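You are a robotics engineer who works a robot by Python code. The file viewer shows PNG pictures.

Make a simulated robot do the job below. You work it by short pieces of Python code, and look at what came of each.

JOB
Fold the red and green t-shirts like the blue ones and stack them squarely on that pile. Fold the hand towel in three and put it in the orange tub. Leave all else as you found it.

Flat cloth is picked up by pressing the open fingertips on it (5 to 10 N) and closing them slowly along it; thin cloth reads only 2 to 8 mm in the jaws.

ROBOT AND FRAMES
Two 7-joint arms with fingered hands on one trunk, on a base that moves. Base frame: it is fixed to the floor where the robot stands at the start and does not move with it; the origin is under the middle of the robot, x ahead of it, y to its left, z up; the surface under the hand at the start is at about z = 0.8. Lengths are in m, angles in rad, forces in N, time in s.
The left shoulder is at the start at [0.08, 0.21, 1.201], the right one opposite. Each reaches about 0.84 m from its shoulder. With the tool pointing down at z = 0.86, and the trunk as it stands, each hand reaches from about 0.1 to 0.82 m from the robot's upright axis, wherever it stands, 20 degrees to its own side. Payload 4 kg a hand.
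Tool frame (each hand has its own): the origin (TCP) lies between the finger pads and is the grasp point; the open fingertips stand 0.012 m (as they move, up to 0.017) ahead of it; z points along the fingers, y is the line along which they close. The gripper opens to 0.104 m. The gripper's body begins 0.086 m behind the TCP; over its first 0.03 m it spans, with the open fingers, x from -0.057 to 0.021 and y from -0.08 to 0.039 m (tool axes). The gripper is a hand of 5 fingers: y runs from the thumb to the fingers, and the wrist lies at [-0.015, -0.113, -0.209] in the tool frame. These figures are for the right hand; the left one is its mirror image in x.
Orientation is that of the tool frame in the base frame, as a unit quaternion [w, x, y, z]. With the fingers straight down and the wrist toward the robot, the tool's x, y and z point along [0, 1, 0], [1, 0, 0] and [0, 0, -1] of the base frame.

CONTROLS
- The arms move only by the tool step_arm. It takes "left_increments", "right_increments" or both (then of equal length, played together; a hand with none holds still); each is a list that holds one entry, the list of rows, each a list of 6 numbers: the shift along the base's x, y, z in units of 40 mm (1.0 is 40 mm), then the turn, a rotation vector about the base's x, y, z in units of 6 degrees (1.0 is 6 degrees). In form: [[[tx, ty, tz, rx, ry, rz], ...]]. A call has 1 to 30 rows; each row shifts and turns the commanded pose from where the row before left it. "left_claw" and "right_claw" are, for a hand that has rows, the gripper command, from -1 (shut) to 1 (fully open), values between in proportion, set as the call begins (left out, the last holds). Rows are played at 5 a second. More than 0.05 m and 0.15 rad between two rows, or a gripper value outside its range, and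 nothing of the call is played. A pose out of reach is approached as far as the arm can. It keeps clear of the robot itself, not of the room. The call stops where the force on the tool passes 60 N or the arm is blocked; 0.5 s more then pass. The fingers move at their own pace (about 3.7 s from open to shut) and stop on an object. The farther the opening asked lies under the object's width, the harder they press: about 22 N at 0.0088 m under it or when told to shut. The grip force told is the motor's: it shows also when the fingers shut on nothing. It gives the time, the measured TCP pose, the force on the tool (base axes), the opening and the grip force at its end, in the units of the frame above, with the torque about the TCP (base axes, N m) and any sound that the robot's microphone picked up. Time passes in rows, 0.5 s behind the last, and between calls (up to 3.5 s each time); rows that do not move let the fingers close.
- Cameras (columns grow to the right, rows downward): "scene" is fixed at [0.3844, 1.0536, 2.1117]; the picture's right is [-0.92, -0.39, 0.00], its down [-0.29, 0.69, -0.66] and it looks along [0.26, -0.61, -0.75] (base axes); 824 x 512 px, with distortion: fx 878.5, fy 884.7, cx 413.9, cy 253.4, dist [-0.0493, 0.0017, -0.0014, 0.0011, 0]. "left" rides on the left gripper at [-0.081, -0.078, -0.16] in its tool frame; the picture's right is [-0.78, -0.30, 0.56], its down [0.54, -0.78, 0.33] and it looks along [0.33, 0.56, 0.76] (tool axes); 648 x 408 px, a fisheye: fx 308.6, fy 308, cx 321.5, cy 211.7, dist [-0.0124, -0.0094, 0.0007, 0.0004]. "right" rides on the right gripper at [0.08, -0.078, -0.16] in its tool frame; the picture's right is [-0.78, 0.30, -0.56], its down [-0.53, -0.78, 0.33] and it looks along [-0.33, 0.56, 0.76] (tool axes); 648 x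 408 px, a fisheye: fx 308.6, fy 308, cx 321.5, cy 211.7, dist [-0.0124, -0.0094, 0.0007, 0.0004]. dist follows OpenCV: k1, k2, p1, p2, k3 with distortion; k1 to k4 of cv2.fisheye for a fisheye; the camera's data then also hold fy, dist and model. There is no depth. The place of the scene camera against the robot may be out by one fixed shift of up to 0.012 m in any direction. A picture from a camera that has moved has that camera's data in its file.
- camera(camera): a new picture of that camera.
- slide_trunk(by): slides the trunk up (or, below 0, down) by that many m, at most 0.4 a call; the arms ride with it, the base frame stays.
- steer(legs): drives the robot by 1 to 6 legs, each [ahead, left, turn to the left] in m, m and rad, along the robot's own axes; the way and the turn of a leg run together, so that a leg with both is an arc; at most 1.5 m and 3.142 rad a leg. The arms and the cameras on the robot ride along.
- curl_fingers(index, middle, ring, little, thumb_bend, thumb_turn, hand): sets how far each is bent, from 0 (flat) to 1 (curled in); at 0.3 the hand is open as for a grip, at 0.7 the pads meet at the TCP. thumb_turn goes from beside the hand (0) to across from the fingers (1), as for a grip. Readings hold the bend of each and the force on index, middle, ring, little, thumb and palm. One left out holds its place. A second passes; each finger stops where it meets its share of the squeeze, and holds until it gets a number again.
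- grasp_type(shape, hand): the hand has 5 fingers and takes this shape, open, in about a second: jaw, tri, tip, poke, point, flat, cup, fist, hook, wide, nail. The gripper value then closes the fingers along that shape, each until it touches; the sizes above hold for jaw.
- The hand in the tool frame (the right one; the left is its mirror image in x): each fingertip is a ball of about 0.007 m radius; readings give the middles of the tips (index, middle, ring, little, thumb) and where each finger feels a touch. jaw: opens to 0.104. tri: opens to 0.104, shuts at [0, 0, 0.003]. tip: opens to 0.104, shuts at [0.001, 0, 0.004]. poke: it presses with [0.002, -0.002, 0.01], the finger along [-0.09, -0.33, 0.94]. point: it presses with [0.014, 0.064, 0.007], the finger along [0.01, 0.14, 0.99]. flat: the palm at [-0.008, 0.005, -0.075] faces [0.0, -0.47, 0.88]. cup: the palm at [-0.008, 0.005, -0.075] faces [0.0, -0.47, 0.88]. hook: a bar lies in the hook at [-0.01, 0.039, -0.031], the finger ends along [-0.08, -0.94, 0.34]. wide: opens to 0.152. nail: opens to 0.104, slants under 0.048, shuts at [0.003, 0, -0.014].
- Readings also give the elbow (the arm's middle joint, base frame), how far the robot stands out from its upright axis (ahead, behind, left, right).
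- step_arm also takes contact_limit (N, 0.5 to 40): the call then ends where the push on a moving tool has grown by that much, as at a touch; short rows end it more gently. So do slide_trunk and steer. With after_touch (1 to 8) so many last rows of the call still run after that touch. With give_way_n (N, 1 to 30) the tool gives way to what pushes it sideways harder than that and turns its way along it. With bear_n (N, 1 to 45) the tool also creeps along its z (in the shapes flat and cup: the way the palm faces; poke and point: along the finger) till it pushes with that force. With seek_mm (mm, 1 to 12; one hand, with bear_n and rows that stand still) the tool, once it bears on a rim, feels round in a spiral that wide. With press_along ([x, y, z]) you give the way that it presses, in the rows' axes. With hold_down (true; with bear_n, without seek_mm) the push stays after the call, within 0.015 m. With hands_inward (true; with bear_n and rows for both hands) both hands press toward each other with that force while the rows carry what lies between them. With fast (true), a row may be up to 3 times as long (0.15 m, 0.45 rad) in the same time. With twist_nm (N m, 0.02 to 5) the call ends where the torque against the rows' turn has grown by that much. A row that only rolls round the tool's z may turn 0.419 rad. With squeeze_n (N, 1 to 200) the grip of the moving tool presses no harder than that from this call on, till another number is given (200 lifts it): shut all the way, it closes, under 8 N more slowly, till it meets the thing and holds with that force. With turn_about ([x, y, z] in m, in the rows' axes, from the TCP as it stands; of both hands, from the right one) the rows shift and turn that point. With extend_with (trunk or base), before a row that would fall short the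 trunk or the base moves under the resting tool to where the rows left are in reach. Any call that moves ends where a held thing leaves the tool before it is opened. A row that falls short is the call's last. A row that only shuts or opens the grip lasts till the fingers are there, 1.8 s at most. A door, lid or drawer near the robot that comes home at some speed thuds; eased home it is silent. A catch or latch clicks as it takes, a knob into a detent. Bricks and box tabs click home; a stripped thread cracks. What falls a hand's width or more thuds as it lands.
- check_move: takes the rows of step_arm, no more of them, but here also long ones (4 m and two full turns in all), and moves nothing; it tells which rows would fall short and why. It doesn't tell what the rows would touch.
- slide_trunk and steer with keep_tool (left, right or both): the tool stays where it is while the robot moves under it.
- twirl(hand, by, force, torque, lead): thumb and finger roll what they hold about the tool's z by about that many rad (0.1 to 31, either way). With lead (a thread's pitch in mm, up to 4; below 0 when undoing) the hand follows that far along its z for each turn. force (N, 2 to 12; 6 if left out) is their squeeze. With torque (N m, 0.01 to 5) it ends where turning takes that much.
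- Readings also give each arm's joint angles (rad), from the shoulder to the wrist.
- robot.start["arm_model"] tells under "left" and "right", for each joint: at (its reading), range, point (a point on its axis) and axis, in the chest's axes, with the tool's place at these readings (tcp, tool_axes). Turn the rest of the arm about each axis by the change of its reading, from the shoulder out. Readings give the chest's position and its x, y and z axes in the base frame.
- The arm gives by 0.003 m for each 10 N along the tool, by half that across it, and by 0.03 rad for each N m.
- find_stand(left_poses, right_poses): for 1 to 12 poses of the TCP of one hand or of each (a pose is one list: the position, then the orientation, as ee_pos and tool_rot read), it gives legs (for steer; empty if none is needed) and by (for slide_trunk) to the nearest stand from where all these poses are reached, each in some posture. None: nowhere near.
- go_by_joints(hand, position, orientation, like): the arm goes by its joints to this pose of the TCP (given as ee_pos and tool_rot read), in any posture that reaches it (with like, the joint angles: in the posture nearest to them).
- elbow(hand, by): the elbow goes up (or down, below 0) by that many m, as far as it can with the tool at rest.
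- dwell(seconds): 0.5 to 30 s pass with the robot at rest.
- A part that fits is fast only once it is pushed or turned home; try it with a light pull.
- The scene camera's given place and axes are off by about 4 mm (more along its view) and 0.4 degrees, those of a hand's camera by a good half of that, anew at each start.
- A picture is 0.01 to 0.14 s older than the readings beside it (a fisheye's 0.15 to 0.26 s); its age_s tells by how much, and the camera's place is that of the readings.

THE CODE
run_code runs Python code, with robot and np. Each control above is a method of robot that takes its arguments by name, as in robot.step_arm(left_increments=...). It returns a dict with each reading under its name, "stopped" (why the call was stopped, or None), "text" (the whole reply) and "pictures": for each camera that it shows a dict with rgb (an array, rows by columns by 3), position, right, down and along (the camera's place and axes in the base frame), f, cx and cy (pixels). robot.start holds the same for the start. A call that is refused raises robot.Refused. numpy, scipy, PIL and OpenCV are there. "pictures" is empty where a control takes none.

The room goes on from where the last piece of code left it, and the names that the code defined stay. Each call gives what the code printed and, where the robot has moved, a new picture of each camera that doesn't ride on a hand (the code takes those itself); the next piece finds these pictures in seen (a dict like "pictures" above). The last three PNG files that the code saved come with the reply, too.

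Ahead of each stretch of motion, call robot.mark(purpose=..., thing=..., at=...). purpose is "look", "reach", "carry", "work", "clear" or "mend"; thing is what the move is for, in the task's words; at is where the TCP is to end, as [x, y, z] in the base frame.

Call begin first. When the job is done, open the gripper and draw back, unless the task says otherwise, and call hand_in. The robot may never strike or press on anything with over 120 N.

Request:
begin()

```text
The code runs in /workdir/runs/start0.
t: 0.0
left_ee_pos: [0.4272, 0.2449, 0.9782]
left_tool_rot: [0.001, 0.706, 0.708, -0.001]
left_wrist_force: [0.0, 0.0, 0.0]
left_moment: [0.0, 0.0, 0.0]
left_opening: 0.1038
left_grip_force: 0.1
left_shape: jaw
left_bend: [0.3, 0.3, 0.3, 0.3, 0.3, 0.97]
left_finger forces: [0.0, 0.0, 0.0, 0.0, 0.0, 0.0]
left_fingertips: [[-0.0063, 0.0577, 0.0028], [0.0113, 0.0581, 0.0039], [0.0281, 0.0597, 0.0001], [0.0427, 0.0567, -0.0184], [-0.0008, -0.0589, 0.0024]]
left_joint angles: [1.178, 0.831, -1.176, 2.201, 0.67, -1.707, 0.524]
left_elbow: [0.146, 0.417, 0.993]
right_ee_pos: [0.5684, -0.1609, 1.0017]
right_tool_rot: [0.0, 0.707, 0.707, -0.001]
right_wrist_force: [0.0, 0.0, 0.0]
right_moment: [0.0, 0.0, 0.0]
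right_opening: 0.1038
right_grip_force: 0.0
right_shape: jaw
right_bend: [0.3, 0.3, 0.3, 0.3, 0.3, 0.97]
right_finger forces: [0.0, 0.1, 0.1, 0.1, 0.0, 0.0]
right_fingertips: [[0.0062, 0.0579, 0.0032], [-0.011, 0.06, 0.004], [-0.0279, 0.0591, 0.0001], [-0.0428, 0.0575, -0.019], [-0.0004, -0.0589, 0.0025]]
right_joint angles: [-0.058, 0.768, -0.044, 1.667, -0.031, -1.791, 0.082]
right_elbow: [0.274, -0.2, 0.971]
trunk travel left (down, up): [-0.576, 0.264]
robot x, y, heading: [0.0004, 0.001, 0.001]
stands out: [0.64, 0.27, 0.49, 0.28]
chest position: [0.0029, 0.0008, 1.2007]
chest axes: [[1.0, 0.0, -0.0024], [0.0, 1.0, -0.0006], [0.0024, 0.0006, 1.0]]
at 0 s; pictures: scene
```

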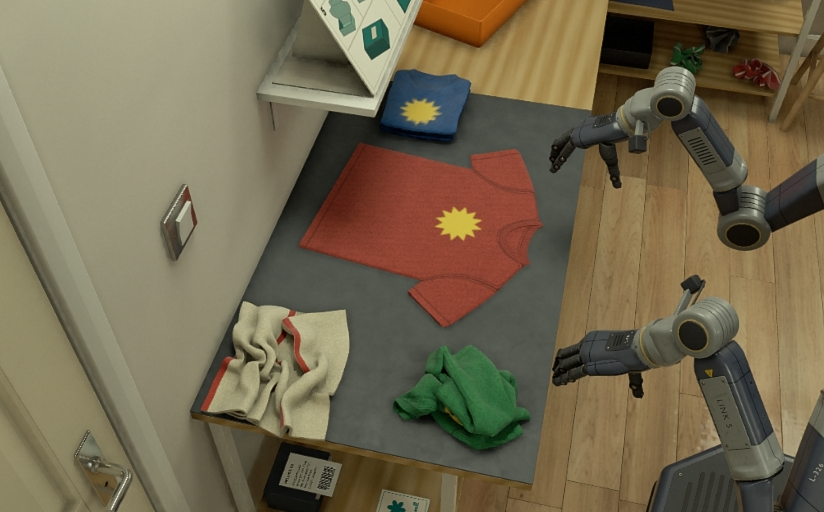

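```python
import numpy as np, cv2, os, json
from PIL import Image
print(robot.start.keys())
for k,v in robot.start.items():
    if k not in('pictures','text'): print(k, v)
p=robot.start['pictures']['scene']
print({k:(v if k!='rgb' else v.shape) for k,v in p.items()})
L=robot.camera(camera='left'); R=robot.camera(camera='right')
print(L['text'])
for nm,r in (('left',L),('right',R)):
    pp=r['pictures'][nm]
    print({k:(v if k!='rgb' else v.shape) for k,v in pp.items()})
    Image.fromarray(pp['rgb']).resize((1296,816),Image.LANCZOS).save(f'{nm}.png')
Image.fromarray(p['rgb']).resize((1648,1024),Image.LANCZOS).save('scene.png')
```

```text
dict_keys(['stopped', 'text', 't', 'left_ee_pos', 'left_tool_rot', 'left_wrist_force', 'left_moment', 'left_opening', 'left_grip_force', 'left_shape', 'left_bend', 'left_finger forces', 'left_fingertips', 'left_joint angles', 'left_elbow', 'right_ee_pos', 'right_tool_rot', 'right_wrist_force', 'right_moment', 'right_opening', 'right_grip_force', 'right_shape', 'right_bend', 'right_finger forces', 'right_fingertips', 'right_joint angles', 'right_elbow', 'trunk travel left (down, up)', 'robot x, y, heading', 'stands out', 'chest position', 'chest axes', 'pictures', 'arm_model'])
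stopped None
t 0.0
left_ee_pos [0.4272, 0.2449, 0.9782]
left_tool_rot [0.001, 0.706, 0.708, -0.001]
left_wrist_force [0.0, 0.0, 0.0]
left_moment [0.0, 0.0, 0.0]
left_opening 0.1038
left_grip_force 0.1
left_shape jaw
left_bend [0.3, 0.3, 0.3, 0.3, 0.3, 0.97]
left_finger forces [0.0, 0.0, 0.0, 0.0, 0.0, 0.0]
left_fingertips [[-0.0063, 0.0577, 0.0028], [0.0113, 0.0581, 0.0039], [0.0281, 0.0597, 0.0001], [0.0427, 0.0567, -0.0184], [-0.0008, -0.0589, 0.0024]]
left_joint angles [1.178, 0.831, -1.176, 2.201, 0.67, -1.707, 0.524]
left_elbow [0.146, 0.417, 0.993]
right_ee_pos [0.5684, -0.1609, 1.0017]
right_tool_rot [0.0, 0.707, 0.707, -0.001]
right_wrist_force [0.0, 0.0, 0.0]
right_moment [0.0, 0.0, 0.0]
right_opening 0.1038
right_grip_force 0.0
right_shape jaw
right_bend [0.3, 0.3, 0.3, 0.3, 0.3, 0.97]
right_finger forces [0.0, 0.1, 0.1, 0.1, 0.0, 0.0]
right_fingertips [[0.0062, 0.0579, 0.0032], [-0.011, 0.06, 0.004], [-0.0279, 0.0591, 0.0001], [-0.0428, 0.0575, -0.019], [-0.0004, -0.0589, 0.0025]]
right_joint angles [-0.058, 0.768, -0.044, 1.667, -0.031, -1.791, 0.082]
right_elbow [0.274, -0.2, 0.971]
trunk travel left (down, up) [-0.576, 0.264]
robot x, y, heading [0.0004, 0.001, 0.001]
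stands out [0.64, 0.27, 0.49, 0.28]
chest position [0.0029, 0.0008, 1.2007]
chest axes [[1.0, 0.0, -0.0024], [0.0, 1.0, -0.0006], [0.0024, 0.0006, 1.0]]
arm_model {'left': {'at': [1.17827, 0.83165, -1.17583, 2.20016, 0.66968, -1.70693, 0.52273], 'range': [[-1.8675, 1.8675], [-1.15192, 2.16421], [-2.56563, 2.56563], [0.03491, 2.56563], [-2.86234, 2.86234], [-2.00713, 2.00713], [-3.00197, 3.00197]], 'point': [[0.0769, 0.2092, 0.0704], [0.0771, 0.2092, 0.0004], [0.1027, 0.2707, -0.0601], [0.1433, 0.4165, -0.2071], [0.1853, 0.3593, -0.1393], [0.308, 0.2585, -0.0113], [0.3504, 0.2586, -0.067]], 'axis': [[-0.0024, -0.0006, 1.0], [0.9239, -0.3825, 0.002], [-0.2843, -0.6833, 0.6725], [0.1193, -0.7213, -0.6823], [-0.6016, 0.4942, -0.6276], [-0.3967, -0.8668, -0.3022], [-0.6052, -0.0006, 0.7961]], 'slides': [False, False, False, False, False, False, False], 'tcp': [0.4224, 0.2436, -0.22], 'tool_axes': [[-0.0009, 1.0, 0.0001], [1.0, 0.0009, 0.0043], [0.0043, 0.0001, -1.0]]}, 'right': {'at': [-0.05777, 0.76847, -0.04398, 1.66679, -0.03089, -1.79001, 0.08273], 'range': [[-1.8675, 1.8675], [-1.15192, 2.16421], [-2.56563, 2.56563], [0.03491, 2.56563], [-2.86234, 2.86234], [-2.00713, 2.00713], [-3.00197, 3.00197]], 'point': [[0.0769, -0.2108, 0.0702], [0.0771, -0.2108, 0.0002], [0.1397, -0.2071, -0.0644], [0.2715, -0.2003, -0.229], [0.318, -0.1935, -0.1429], [0.4492, -0.177, 0.0125], [0.4915, -0.1771, -0.0433]], 'axis': [[0.0024, 0.0006, -1.0], [0.0578, -0.9983, -0.0005], [0.6956, 0.0406, -0.7173], [0.0892, -0.9956, 0.0301], [0.643, 0.0807, 0.7616], [0.0657, -0.9966, 0.0501], [0.605, -0.0002, -0.7962]], 'slides': [False, False, False, False, False, False, False], 'tcp': [0.5635, -0.1621, -0.1963], 'tool_axes': [[0.0001, 1.0, -0.0001], [1.0, -0.0001, 0.004], [0.004, -0.0001, -1.0]]}}
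{'position': array([0.3844, 1.0536, 2.1117]), 'right': array([-0.9228, -0.3853,  0.    ]), 'down': array([-0.2879,  0.6896, -0.6645]), 'along': array([ 0.256 , -0.6132, -0.7473]), 'f': 878.5, 'cx': 413.9, 'cy': 253.4, 'fy': 884.7, 'dist': array([-0.0493,  0.0017, -0.0014,  0.0011,  0.    ]), 'model': 'radial', 'age_s': 0.029, 'rgb': (512, 824, 3)}
taken
{'position': array([0.3484, 0.1655, 1.1371]), 'right': array([-0.2963, -0.7774, -0.5548]), 'down': array([-0.7779,  0.5335, -0.3321]), 'along': array([ 0.5541,  0.3332, -0.7629]), 'f': 308.6, 'cx': 321.5, 'cy': 211.7, 'fy': 308.0, 'dist': array([-0.0124, -0.0094,  0.0007,  0.0004]), 'model': 'fisheye', 'age_s': 0.231, 'rgb': (408, 648, 3)}
{'position': array([ 0.4898, -0.0791,  1.1613]), 'right': array([ 0.2971, -0.775 ,  0.5579]), 'down': array([-0.7775, -0.5355, -0.3298]), 'along': array([ 0.5544, -0.3357, -0.7616]), 'f': 308.6, 'cx': 321.5, 'cy': 211.7, 'fy': 308.0, 'dist': array([-0.0124, -0.0094,  0.0007,  0.0004]), 'model': 'fisheye', 'age_s': 0.212, 'rgb': (408, 648, 3)}
at 0 s; pictures: left.png, right.png, scene.png
```

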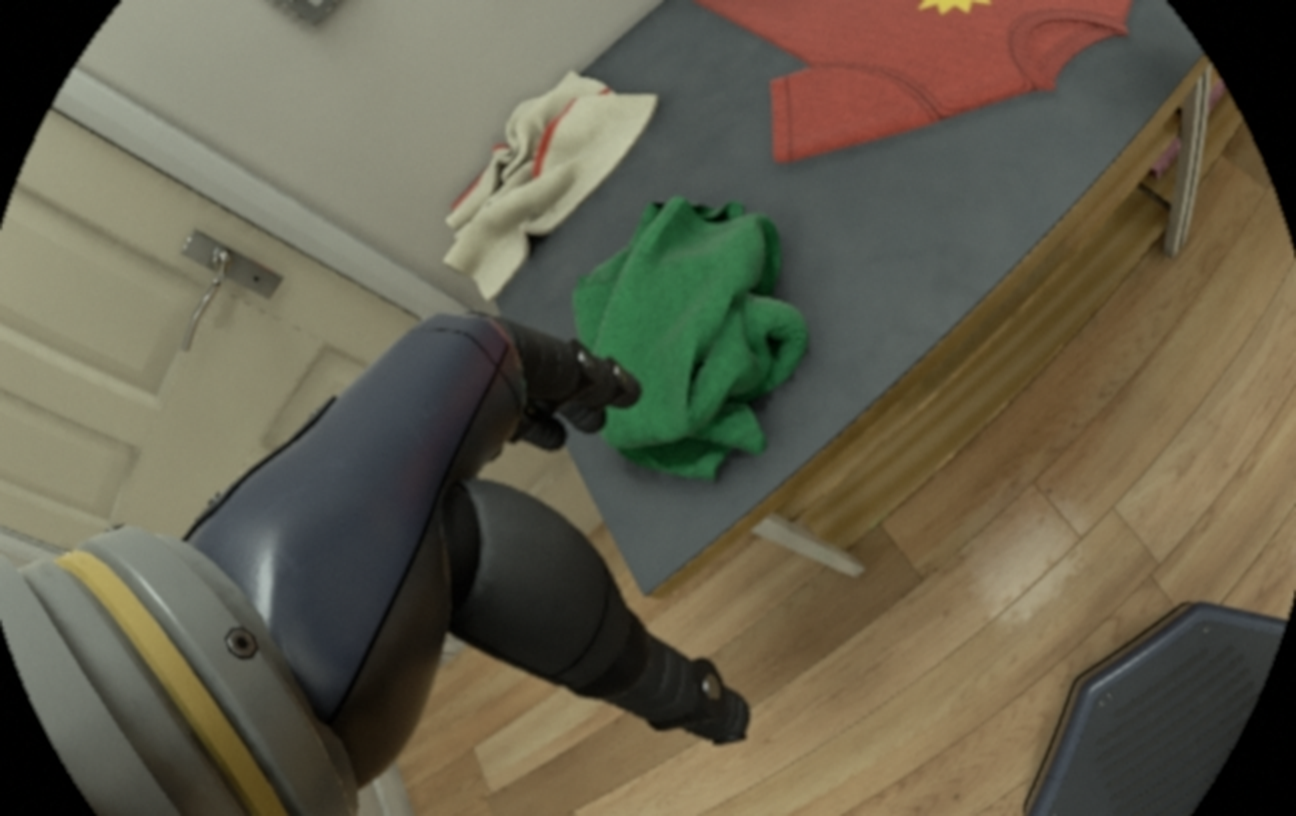

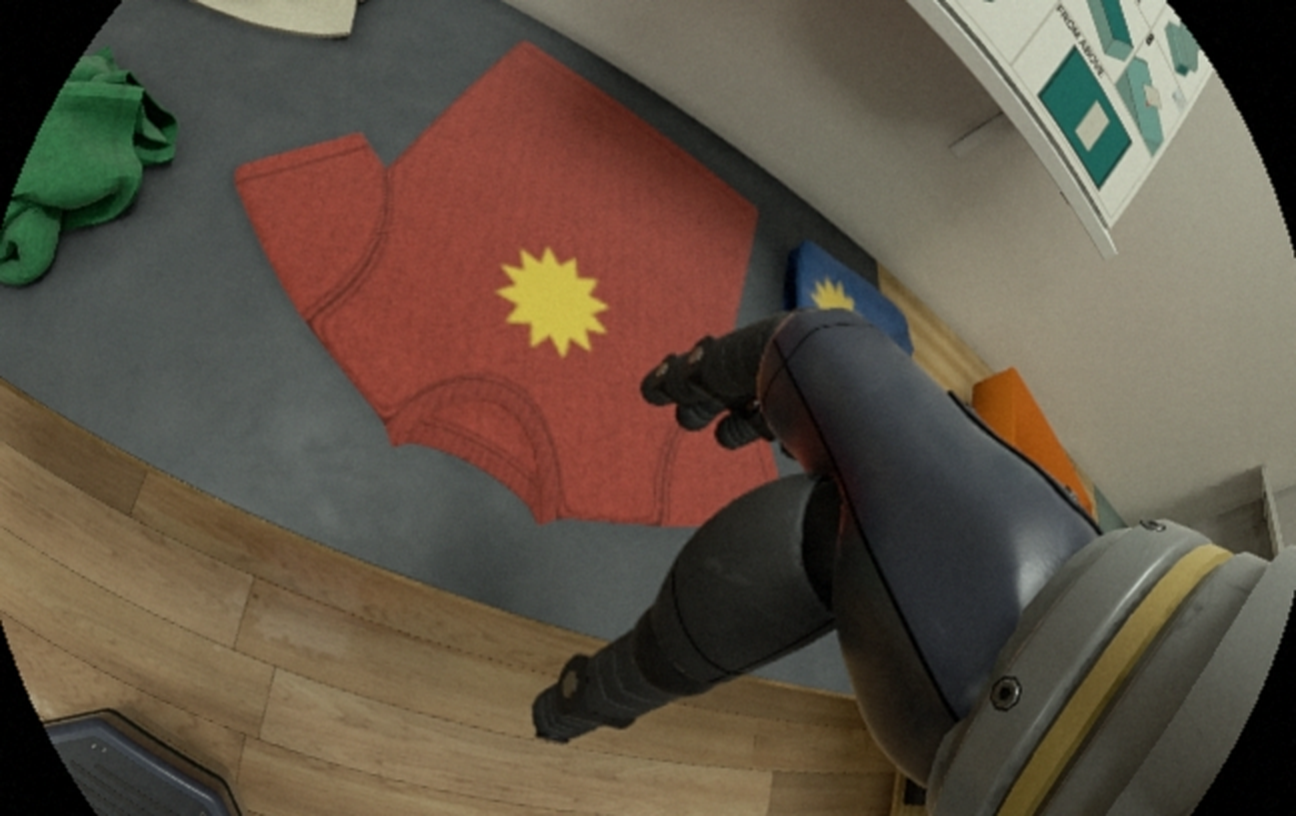

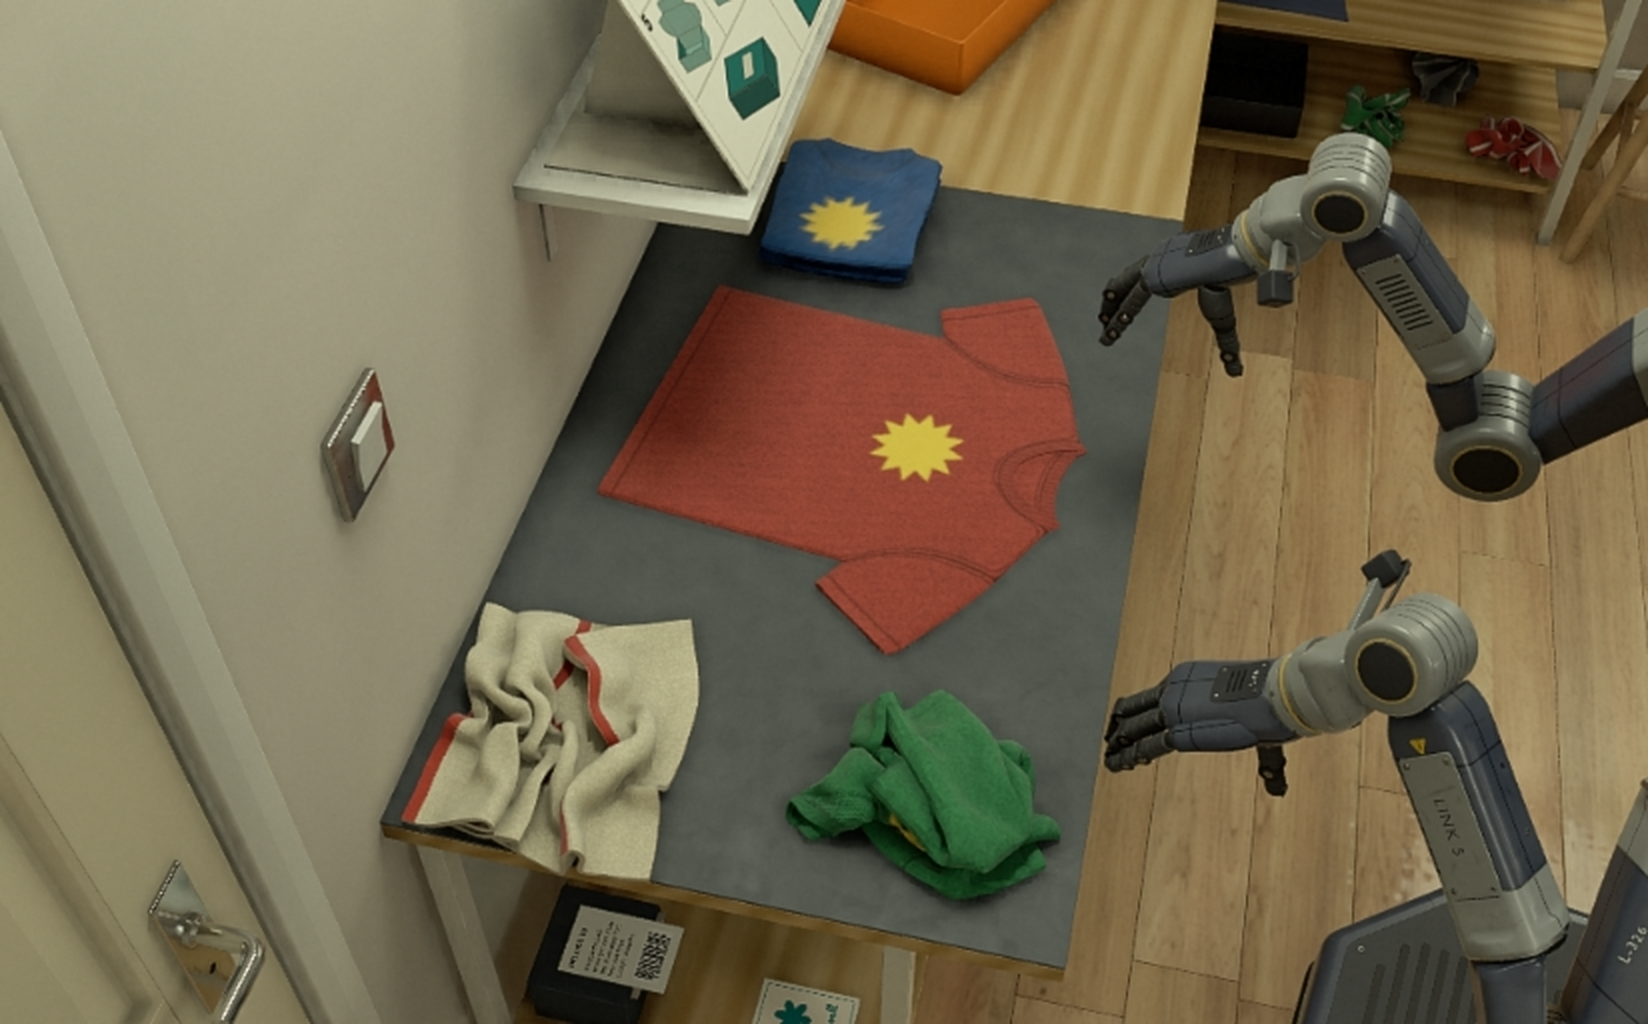

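```python
def axes(p):
    return np.array([p['right'],p['down'],p['along']],float)
def proj(p,P):
    P=np.asarray(P,float); sh=P.shape[:-1]
    X=(P.reshape(-1,3)-p['position'])@axes(p).T
    d=p['dist']
    if p['model']=='fisheye':
        r=np.hypot(X[:,0],X[:,1]); th=np.arctan2(r,X[:,2])
        td=th*(1+d[0]*th**2+d[1]*th**4+d[2]*th**6+d[3]*th**8)
        s=td/np.maximum(r,1e-9); x=X[:,0]*s; y=X[:,1]*s
        bad=th>1.35
    else:
        z=np.maximum(X[:,2],1e-6); a=X[:,0]/z; b=X[:,1]/z; r2=a*a+b*b
        k=1+d[0]*r2+d[1]*r2**2+d[4]*r2**3
        x=a*k+2*d[2]*a*b+d[3]*(r2+2*a*a); y=b*k+d[2]*(r2+2*b*b)+2*d[3]*a*b
        bad=(X[:,2]<=0)|(r2>1)
    uv=np.stack([x*p['f']+p['cx'],y*p['fy']+p['cy']],1); uv[bad]=-1e4
    return uv.reshape(sh+(2,))
def ray(p,u,v):
    K=np.array([[p['f'],0,p['cx']],[0,p['fy'],p['cy']],[0,0,1.]])
    pt=np.array([[[u,v]]],float)
    if p['model']=='fisheye':
        x=(u-p['cx'])/p['f']; y=(v-p['cy'])/p['fy']; td=np.hypot(x,y); th=td; d=p['dist']
        for i in range(20): th=td/(1+d[0]*th**2+d[1]*th**4+d[2]*th**6+d[3]*th**8)
        c=np.array([np.sin(th)*x/max(td,1e-9),np.sin(th)*y/max(td,1e-9),np.cos(th)])
    else:
        n=cv2.undistortPoints(pt,K,np.array(p['dist']))[0,0]; c=np.array([n[0],n[1],1.])
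    w=c@axes(p); return w/np.linalg.norm(w)
def unproj(p,u,v,z=0.8):
    w=ray(p,u,v); t=(z-p['position'][2])/w[2]; return p['position']+t*w
def tri(obs):
    A=np.zeros((3,3)); b=np.zeros(3)
    rs=[]
    for p,u,v in obs:
        w=ray(p,u,v); M=np.eye(3)-np.outer(w,w); A+=M; b+=M@p['position']; rs.append((M,p['position']))
    X=np.linalg.solve(A,b)
    return X.round(4),[round(float(np.linalg.norm(M@(X-o))),4) for M,o in rs]
def ortho(p,xr=(0.35,1.25),yr=(-0.95,0.55),z=0.8,res=0.001,grid=0.1,name=None,pts=None):
    # picture: up = +x, left = +y
    xs=np.arange(xr[1],xr[0],-res); ys=np.arange(yr[1],yr[0],-res)
    Y,X=np.meshgrid(ys,xs); P=np.stack([X,Y,np.full_like(X,z)],-1)
    uv=proj(p,P).astype(np.float32)
    im=cv2.remap(p['rgb'],uv[...,0],uv[...,1],cv2.INTER_CUBIC)
    im=np.ascontiguousarray(im)
    if grid:
        ov=im.copy()
        for x in np.arange(np.ceil(xr[0]/grid)*grid,xr[1],grid):
            r=int(round((xr[1]-x)/res)); cv2.line(ov,(0,r),(im.shape[1],r),(255,255,255),1); cv2.putText(im,f'{x:.2f}',(2,r-3),0,0.45,(0,255,255),1);cv2.putText(ov,f'{x:.2f}',(2,r-3),0,0.45,(0,255,255),1)
        for y in np.arange(np.ceil(yr[0]/grid)*grid,yr[1],grid):
            c=int(round((yr[1]-y)/res)); cv2.line(ov,(c,0),(c,im.shape[0]),(255,255,255),1); cv2.putText(im,f'{y:.2f}',(c+2,12),0,0.45,(0,255,255),1);cv2.putText(ov,f'{y:.2f}',(c+2,12),0,0.45,(0,255,255),1)
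        im=cv2.addWeighted(im,0.75,ov,0.25,0)
    if pts is not None:
        for q in pts:
            cv2.circle(im,(int(round((yr[1]-q[1])/res)),int(round((xr[1]-q[0])/res))),4,(255,0,255),1)
    if name: Image.fromarray(im).save(name)
    return im
def crop(p,u0,v0,u1,v1,s=4,name='crop.png',gamma=1.0):
    im=p['rgb'][v0:v1,u0:u1]
    if gamma!=1: im=(255*(im/255.)**gamma).astype(np.uint8)
    Image.fromarray(im).resize(((u1-u0)*s,(v1-v0)*s),Image.BICUBIC).save(name)
S0=robot.start['pictures']['scene']; L0=L['pictures']['left']; R0=R['pictures']['right']
def h(u,v): return ((u-0.5)/2,(v-0.5)/2)
print('sleeve L tip',tri([(S0,*h(890,654)),(L0,*h(778,162)),(R0,*h(235,172))]))
print('sleeve L in',tri([(S0,*h(816,584)),(L0,*h(771,79)),(R0,*h(360,133))]))
print('hem L',tri([(S0,*h(599,491)),(R0,*h(526,41))]))
print('hem R',tri([(S0,*h(722,287)),(R0,*h(758,209))]))
print('sun',tri([(S0,*h(917,447)),(R0,*h(553,301))]))
print('tbl corner',tri([(S0,*h(1065,968)),(L0,*h(648,595))]))
print('towel corner',tri([(S0,*h(691,619)),(L0,*h(657,95)),(R0,*h(349,37))]))
print('shelf corner',tri([(S0,*h(751,221)),(R0,*h(1116,252))]))
ortho(S0,name='o1.png'); ortho(R0,name='o2.png'); ortho(L0,name='o3.png')
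```

```text
sleeve L tip (array([0.7171, 0.1231, 0.8099]), [0.0094, 0.0027, 0.007])
sleeve L in (array([0.8094, 0.0754, 0.8144]), [0.0085, 0.0029, 0.0058])
hem L (array([1.0552, 0.0484, 0.8108]), [0.006, 0.006])
hem R (array([ 1.0611, -0.2618,  0.822 ]), [0.0028, 0.0028])
sun (array([ 0.7808, -0.1253,  0.8156]), [0.0052, 0.0052])
tbl corner (array([0.4716, 0.3574, 0.7946]), [0.0078, 0.0078])
towel corner (array([0.8988, 0.1632, 0.8171]), [0.0066, 0.0037, 0.0046])
shelf corner (array([ 0.9043, -0.2615,  1.0742]), [0.1357, 0.1357])
at 0 s; pictures: o1.png, o2.png, o3.png
```

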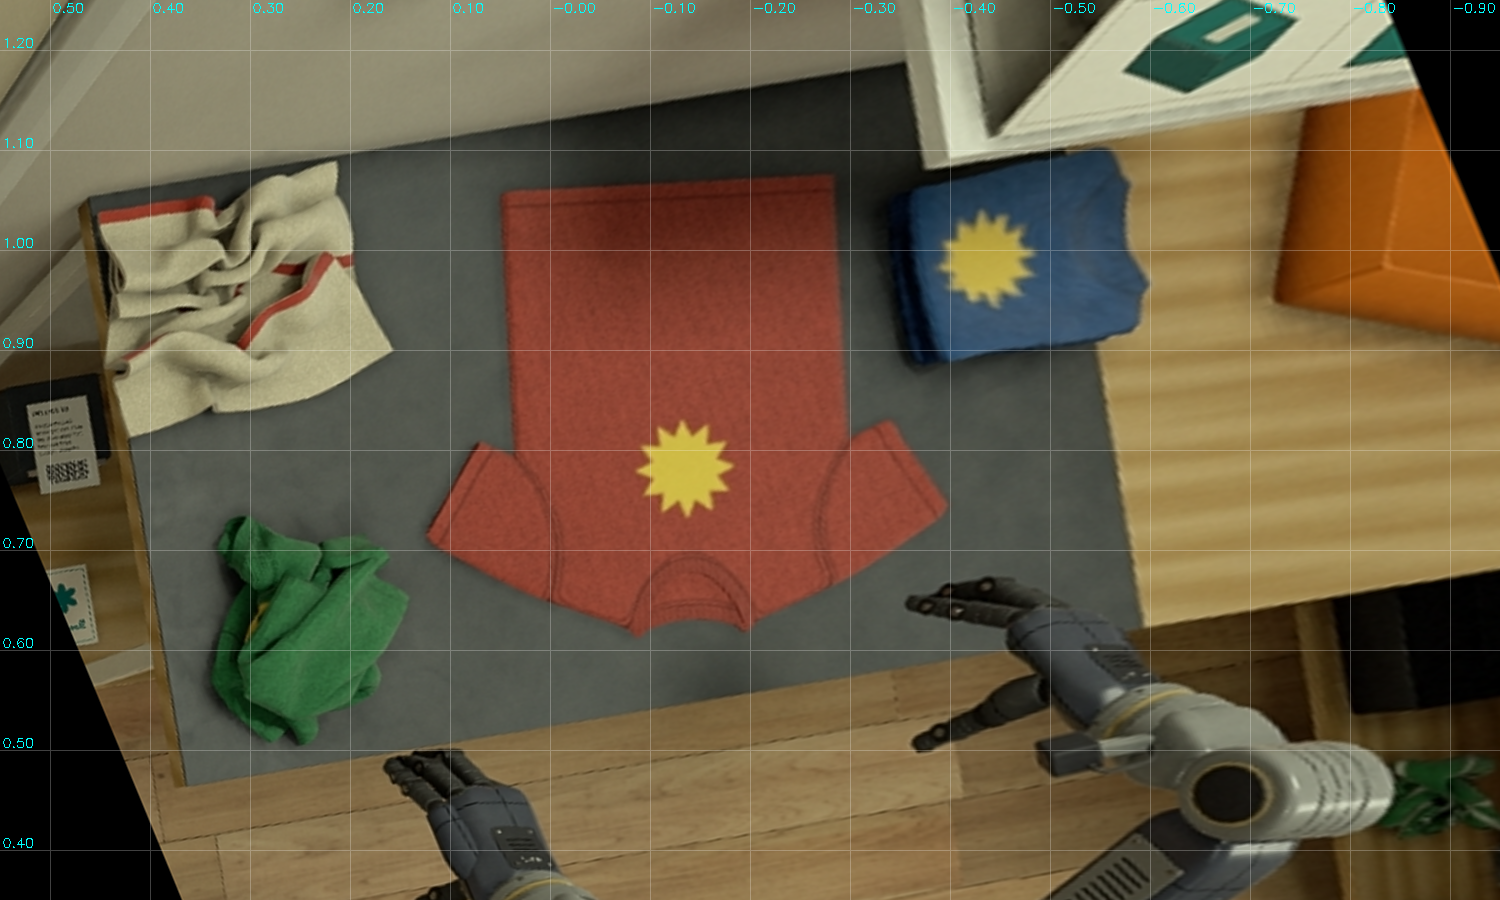

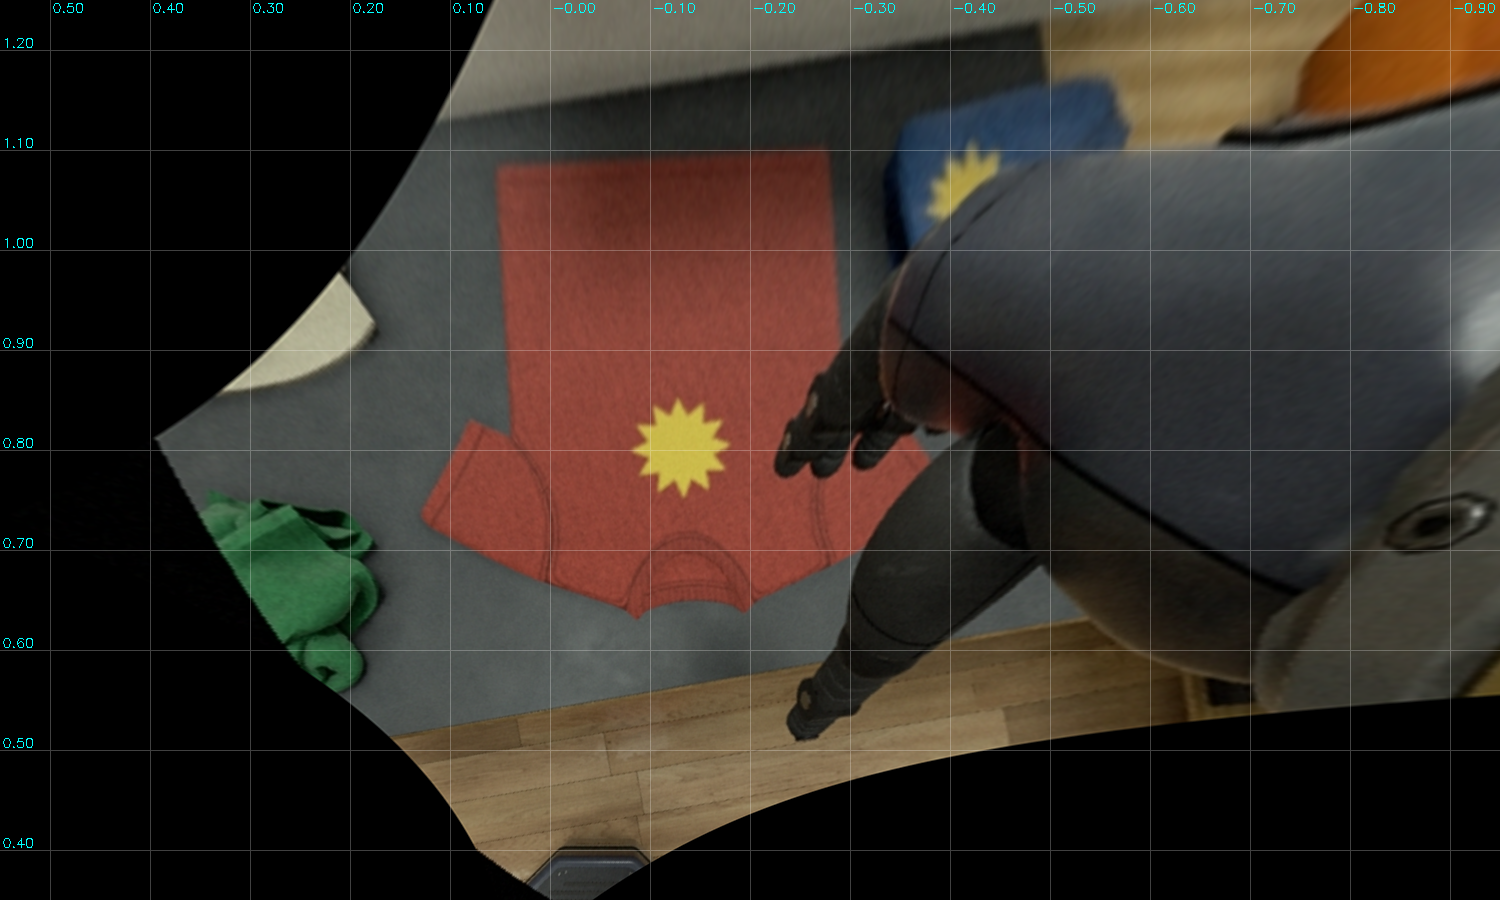

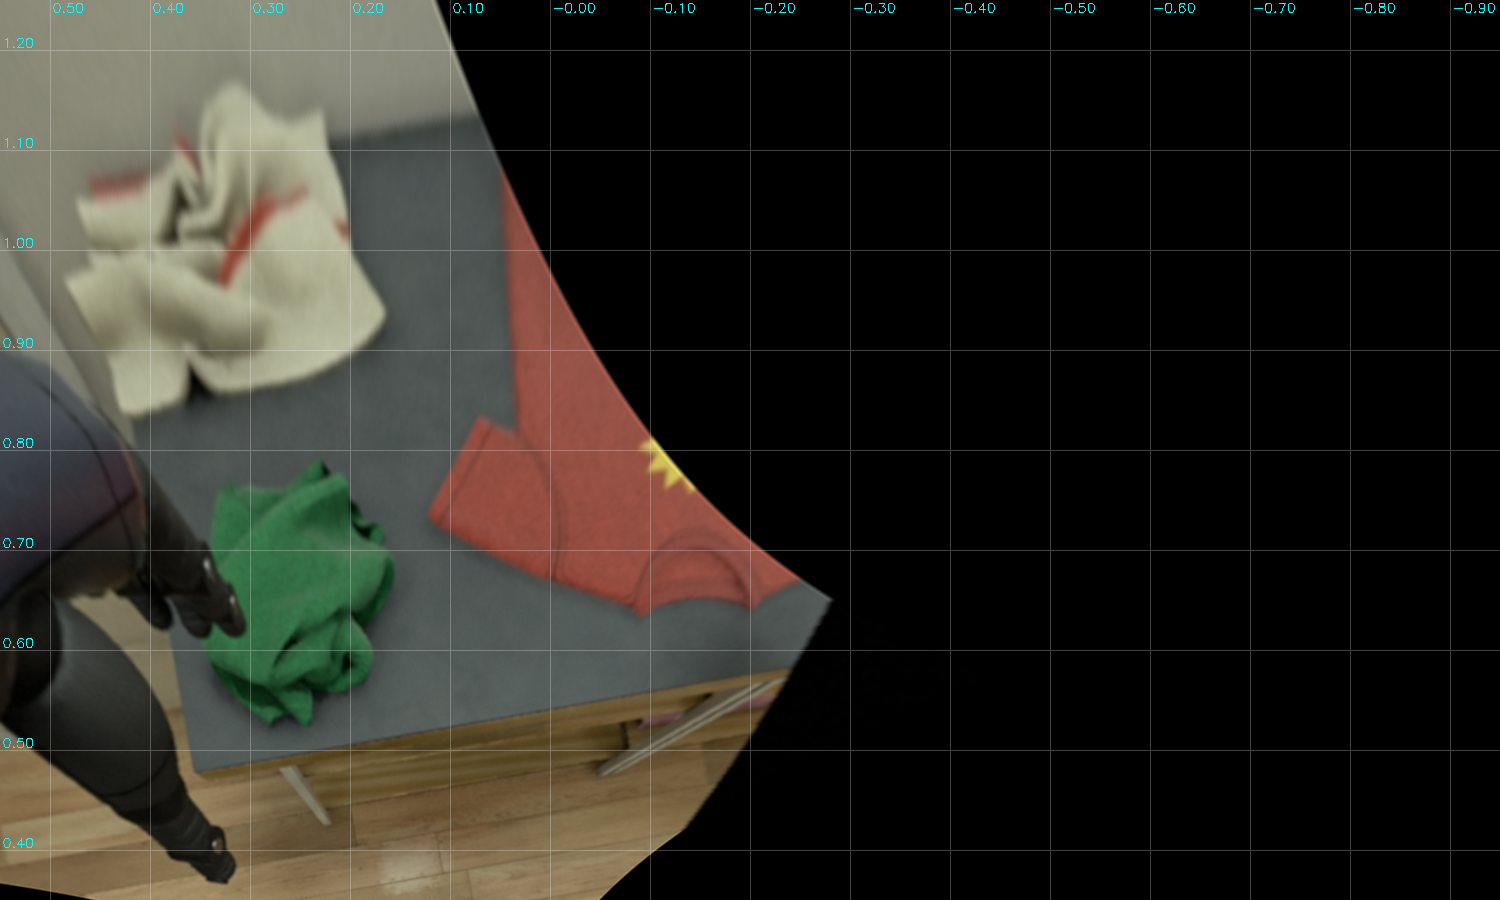

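```python
# average several scene pictures to cut grain
def avg(cam='scene',n=6):
    ps=[robot.camera(camera=cam)['pictures'][cam] for i in range(n)]
    q=dict(ps[-1]); q['rgb']=np.mean([a['rgb'].astype(float) for a in ps],0).round().astype(np.uint8); return q
S0=avg()
crop(S0,365,55,490,155,10,'c1.png',0.6)
crop(S0,380,330,545,465,8,'c2.png',0.7)
crop(S0,180,290,365,450,7,'c3.png',1.0)
```

```text
at 0 s; pictures: c1.png, c2.png, c3.png
```

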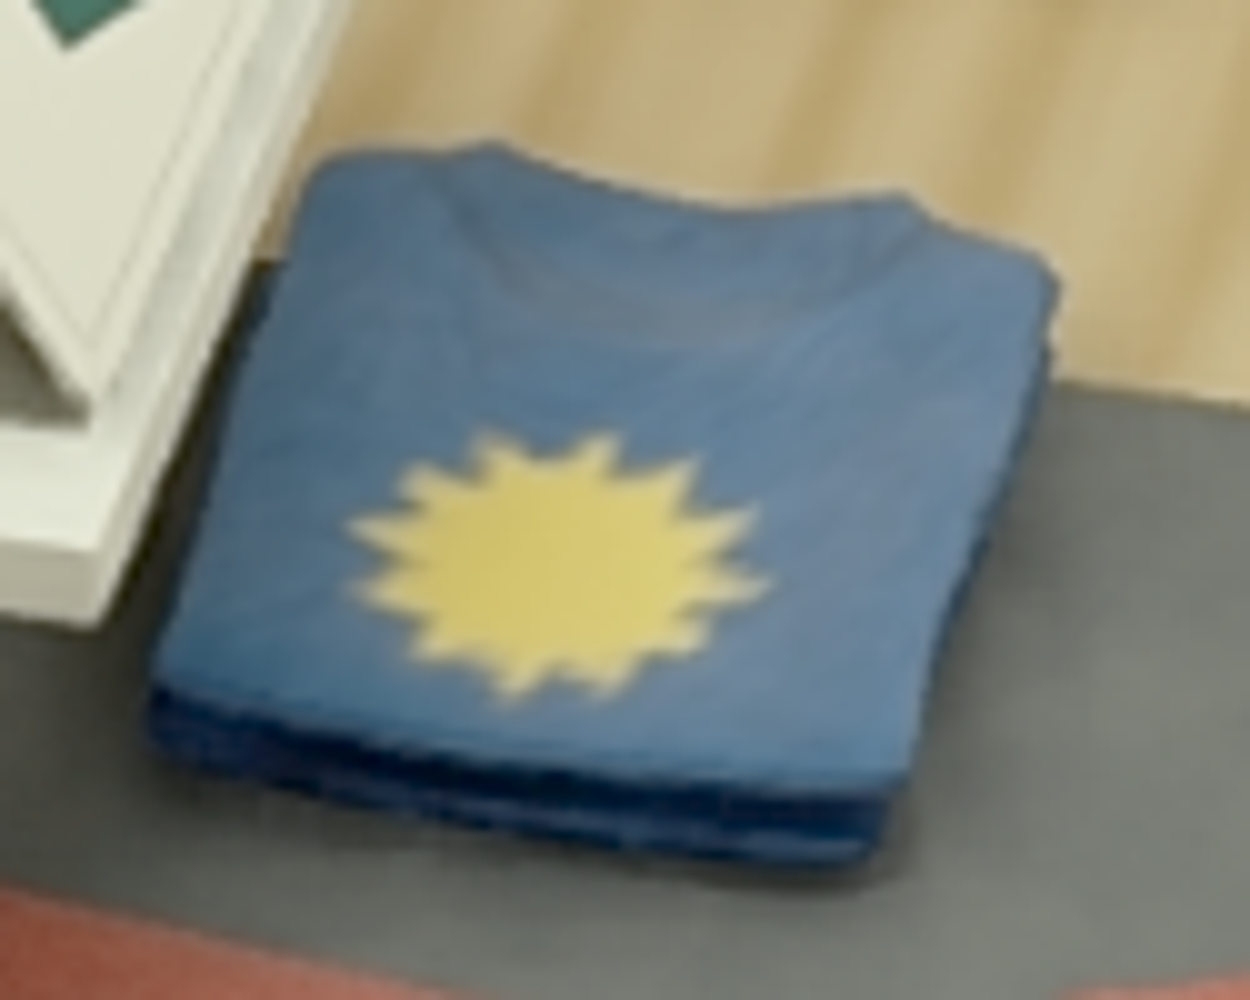

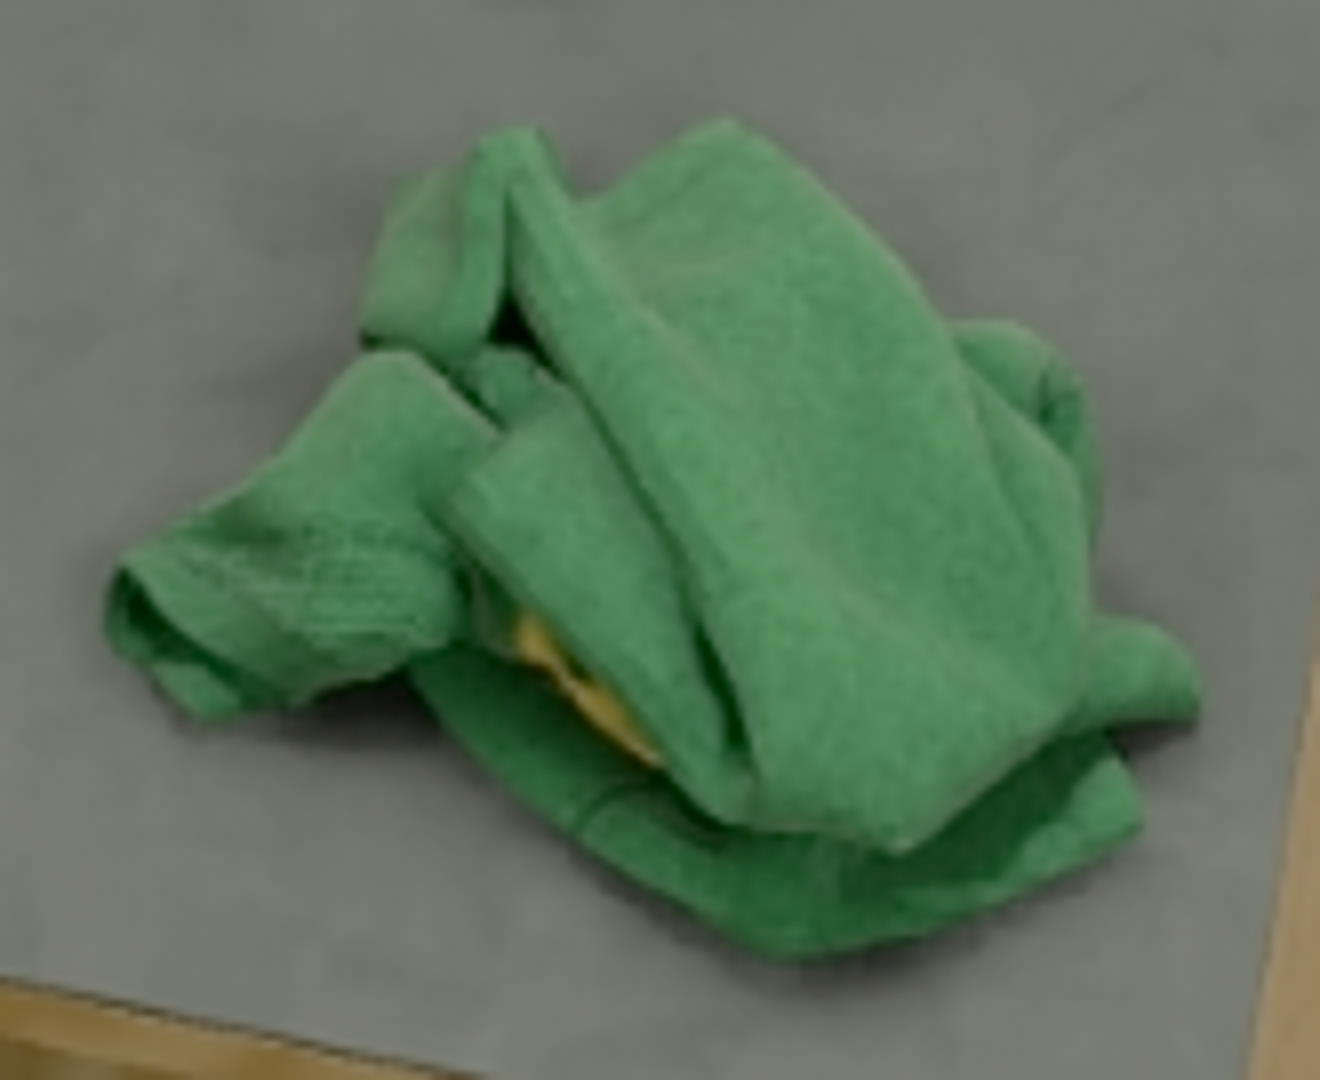

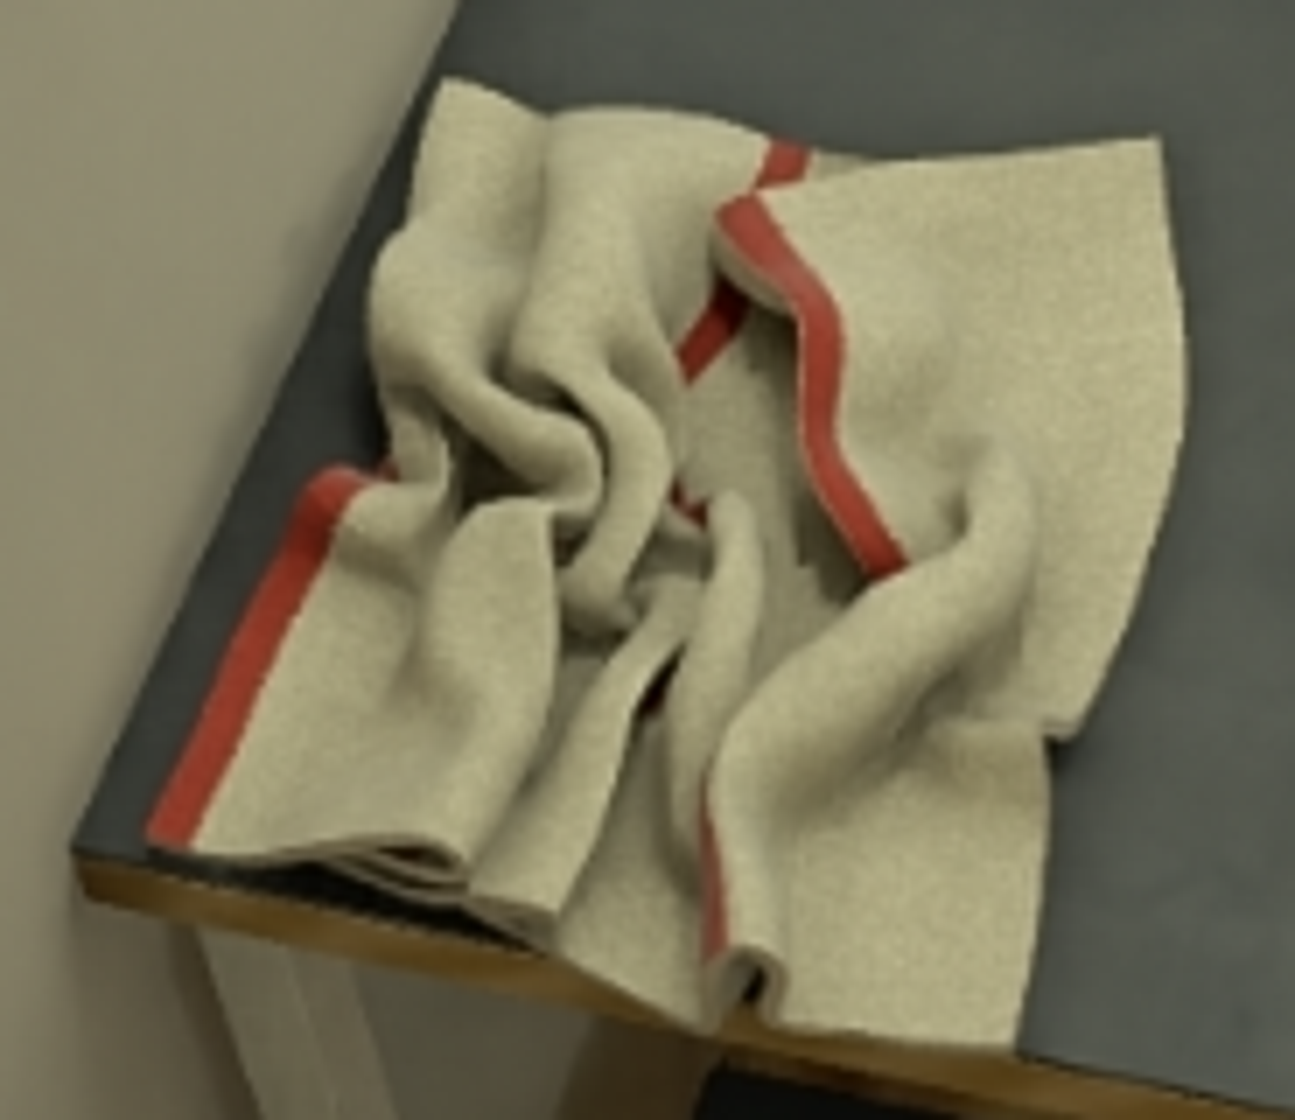

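```python
from scipy.spatial.transform import Rotation as Rot
from scipy.optimize import least_squares
def Rq(q): return Rot.from_quat([q[1],q[2],q[3],q[0]])
def qR(R):
    q=R.as_quat(); return [float(q[3]),float(q[0]),float(q[1]),float(q[2])]
def tips(r,hand):
    return np.array(r[hand+'_ee_pos'])+Rq(r[hand+'_tool_rot']).apply(np.array(r[hand+'_fingertips']))
def cropm(p,u0,v0,u1,v1,s=4,name='crop.png',gamma=1.0,P=None,step=10):
    im=p['rgb'][v0:v1,u0:u1]
    if gamma!=1: im=(255*(im/255.)**gamma).astype(np.uint8)
    im=np.array(Image.fromarray(im).resize(((u1-u0)*s,(v1-v0)*s),Image.BICUBIC))
    if P is not None:
        for uv in proj(p,np.array(P)):
            cv2.circle(im,(int(round((uv[0]-u0+0.5)*s)),int(round((uv[1]-v0+0.5)*s))),4,(255,0,255),-1)
    if step:
        for u in range((u0//step+1)*step,u1,step):
            c=int((u-u0+0.5)*s); cv2.line(im,(c,0),(c,8),(0,255,255),1); cv2.putText(im,str(u),(c-12,20),0,0.38,(0,255,255),1)
        for v in range((v0//step+1)*step,v1,step):
            c=int((v-v0+0.5)*s); cv2.line(im,(0,c),(8,c),(0,255,255),1); cv2.putText(im,str(v),(10,c+4),0,0.38,(0,255,255),1)
    if name: Image.fromarray(im).save(name)
    return im
st=robot.start
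T=np.vstack([tips(st,'left'),tips(st,'right')])
print(proj(S0,T).round(1))
cropm(S0,535,120,645,200,10,'c1.png',0.6,T)
cropm(S0,540,330,660,410,10,'c2.png',0.6,T)
R0=avg('right'); L0=avg('left')
cropm(R0,370,0,648,280,4,'c3.png',0.8,step=20)
```

```text
[[555.  358.8]
 [551.5 367.9]
 [547.6 374.6]
 [548.1 375.9]
 [627.2 385.4]
 [544.  165.2]
 [545.6 159.4]
 [548.9 152.3]
 [553.2 139.9]
 [606.2 179.4]]
at 0 s; pictures: c1.png, c2.png, c3.png
```

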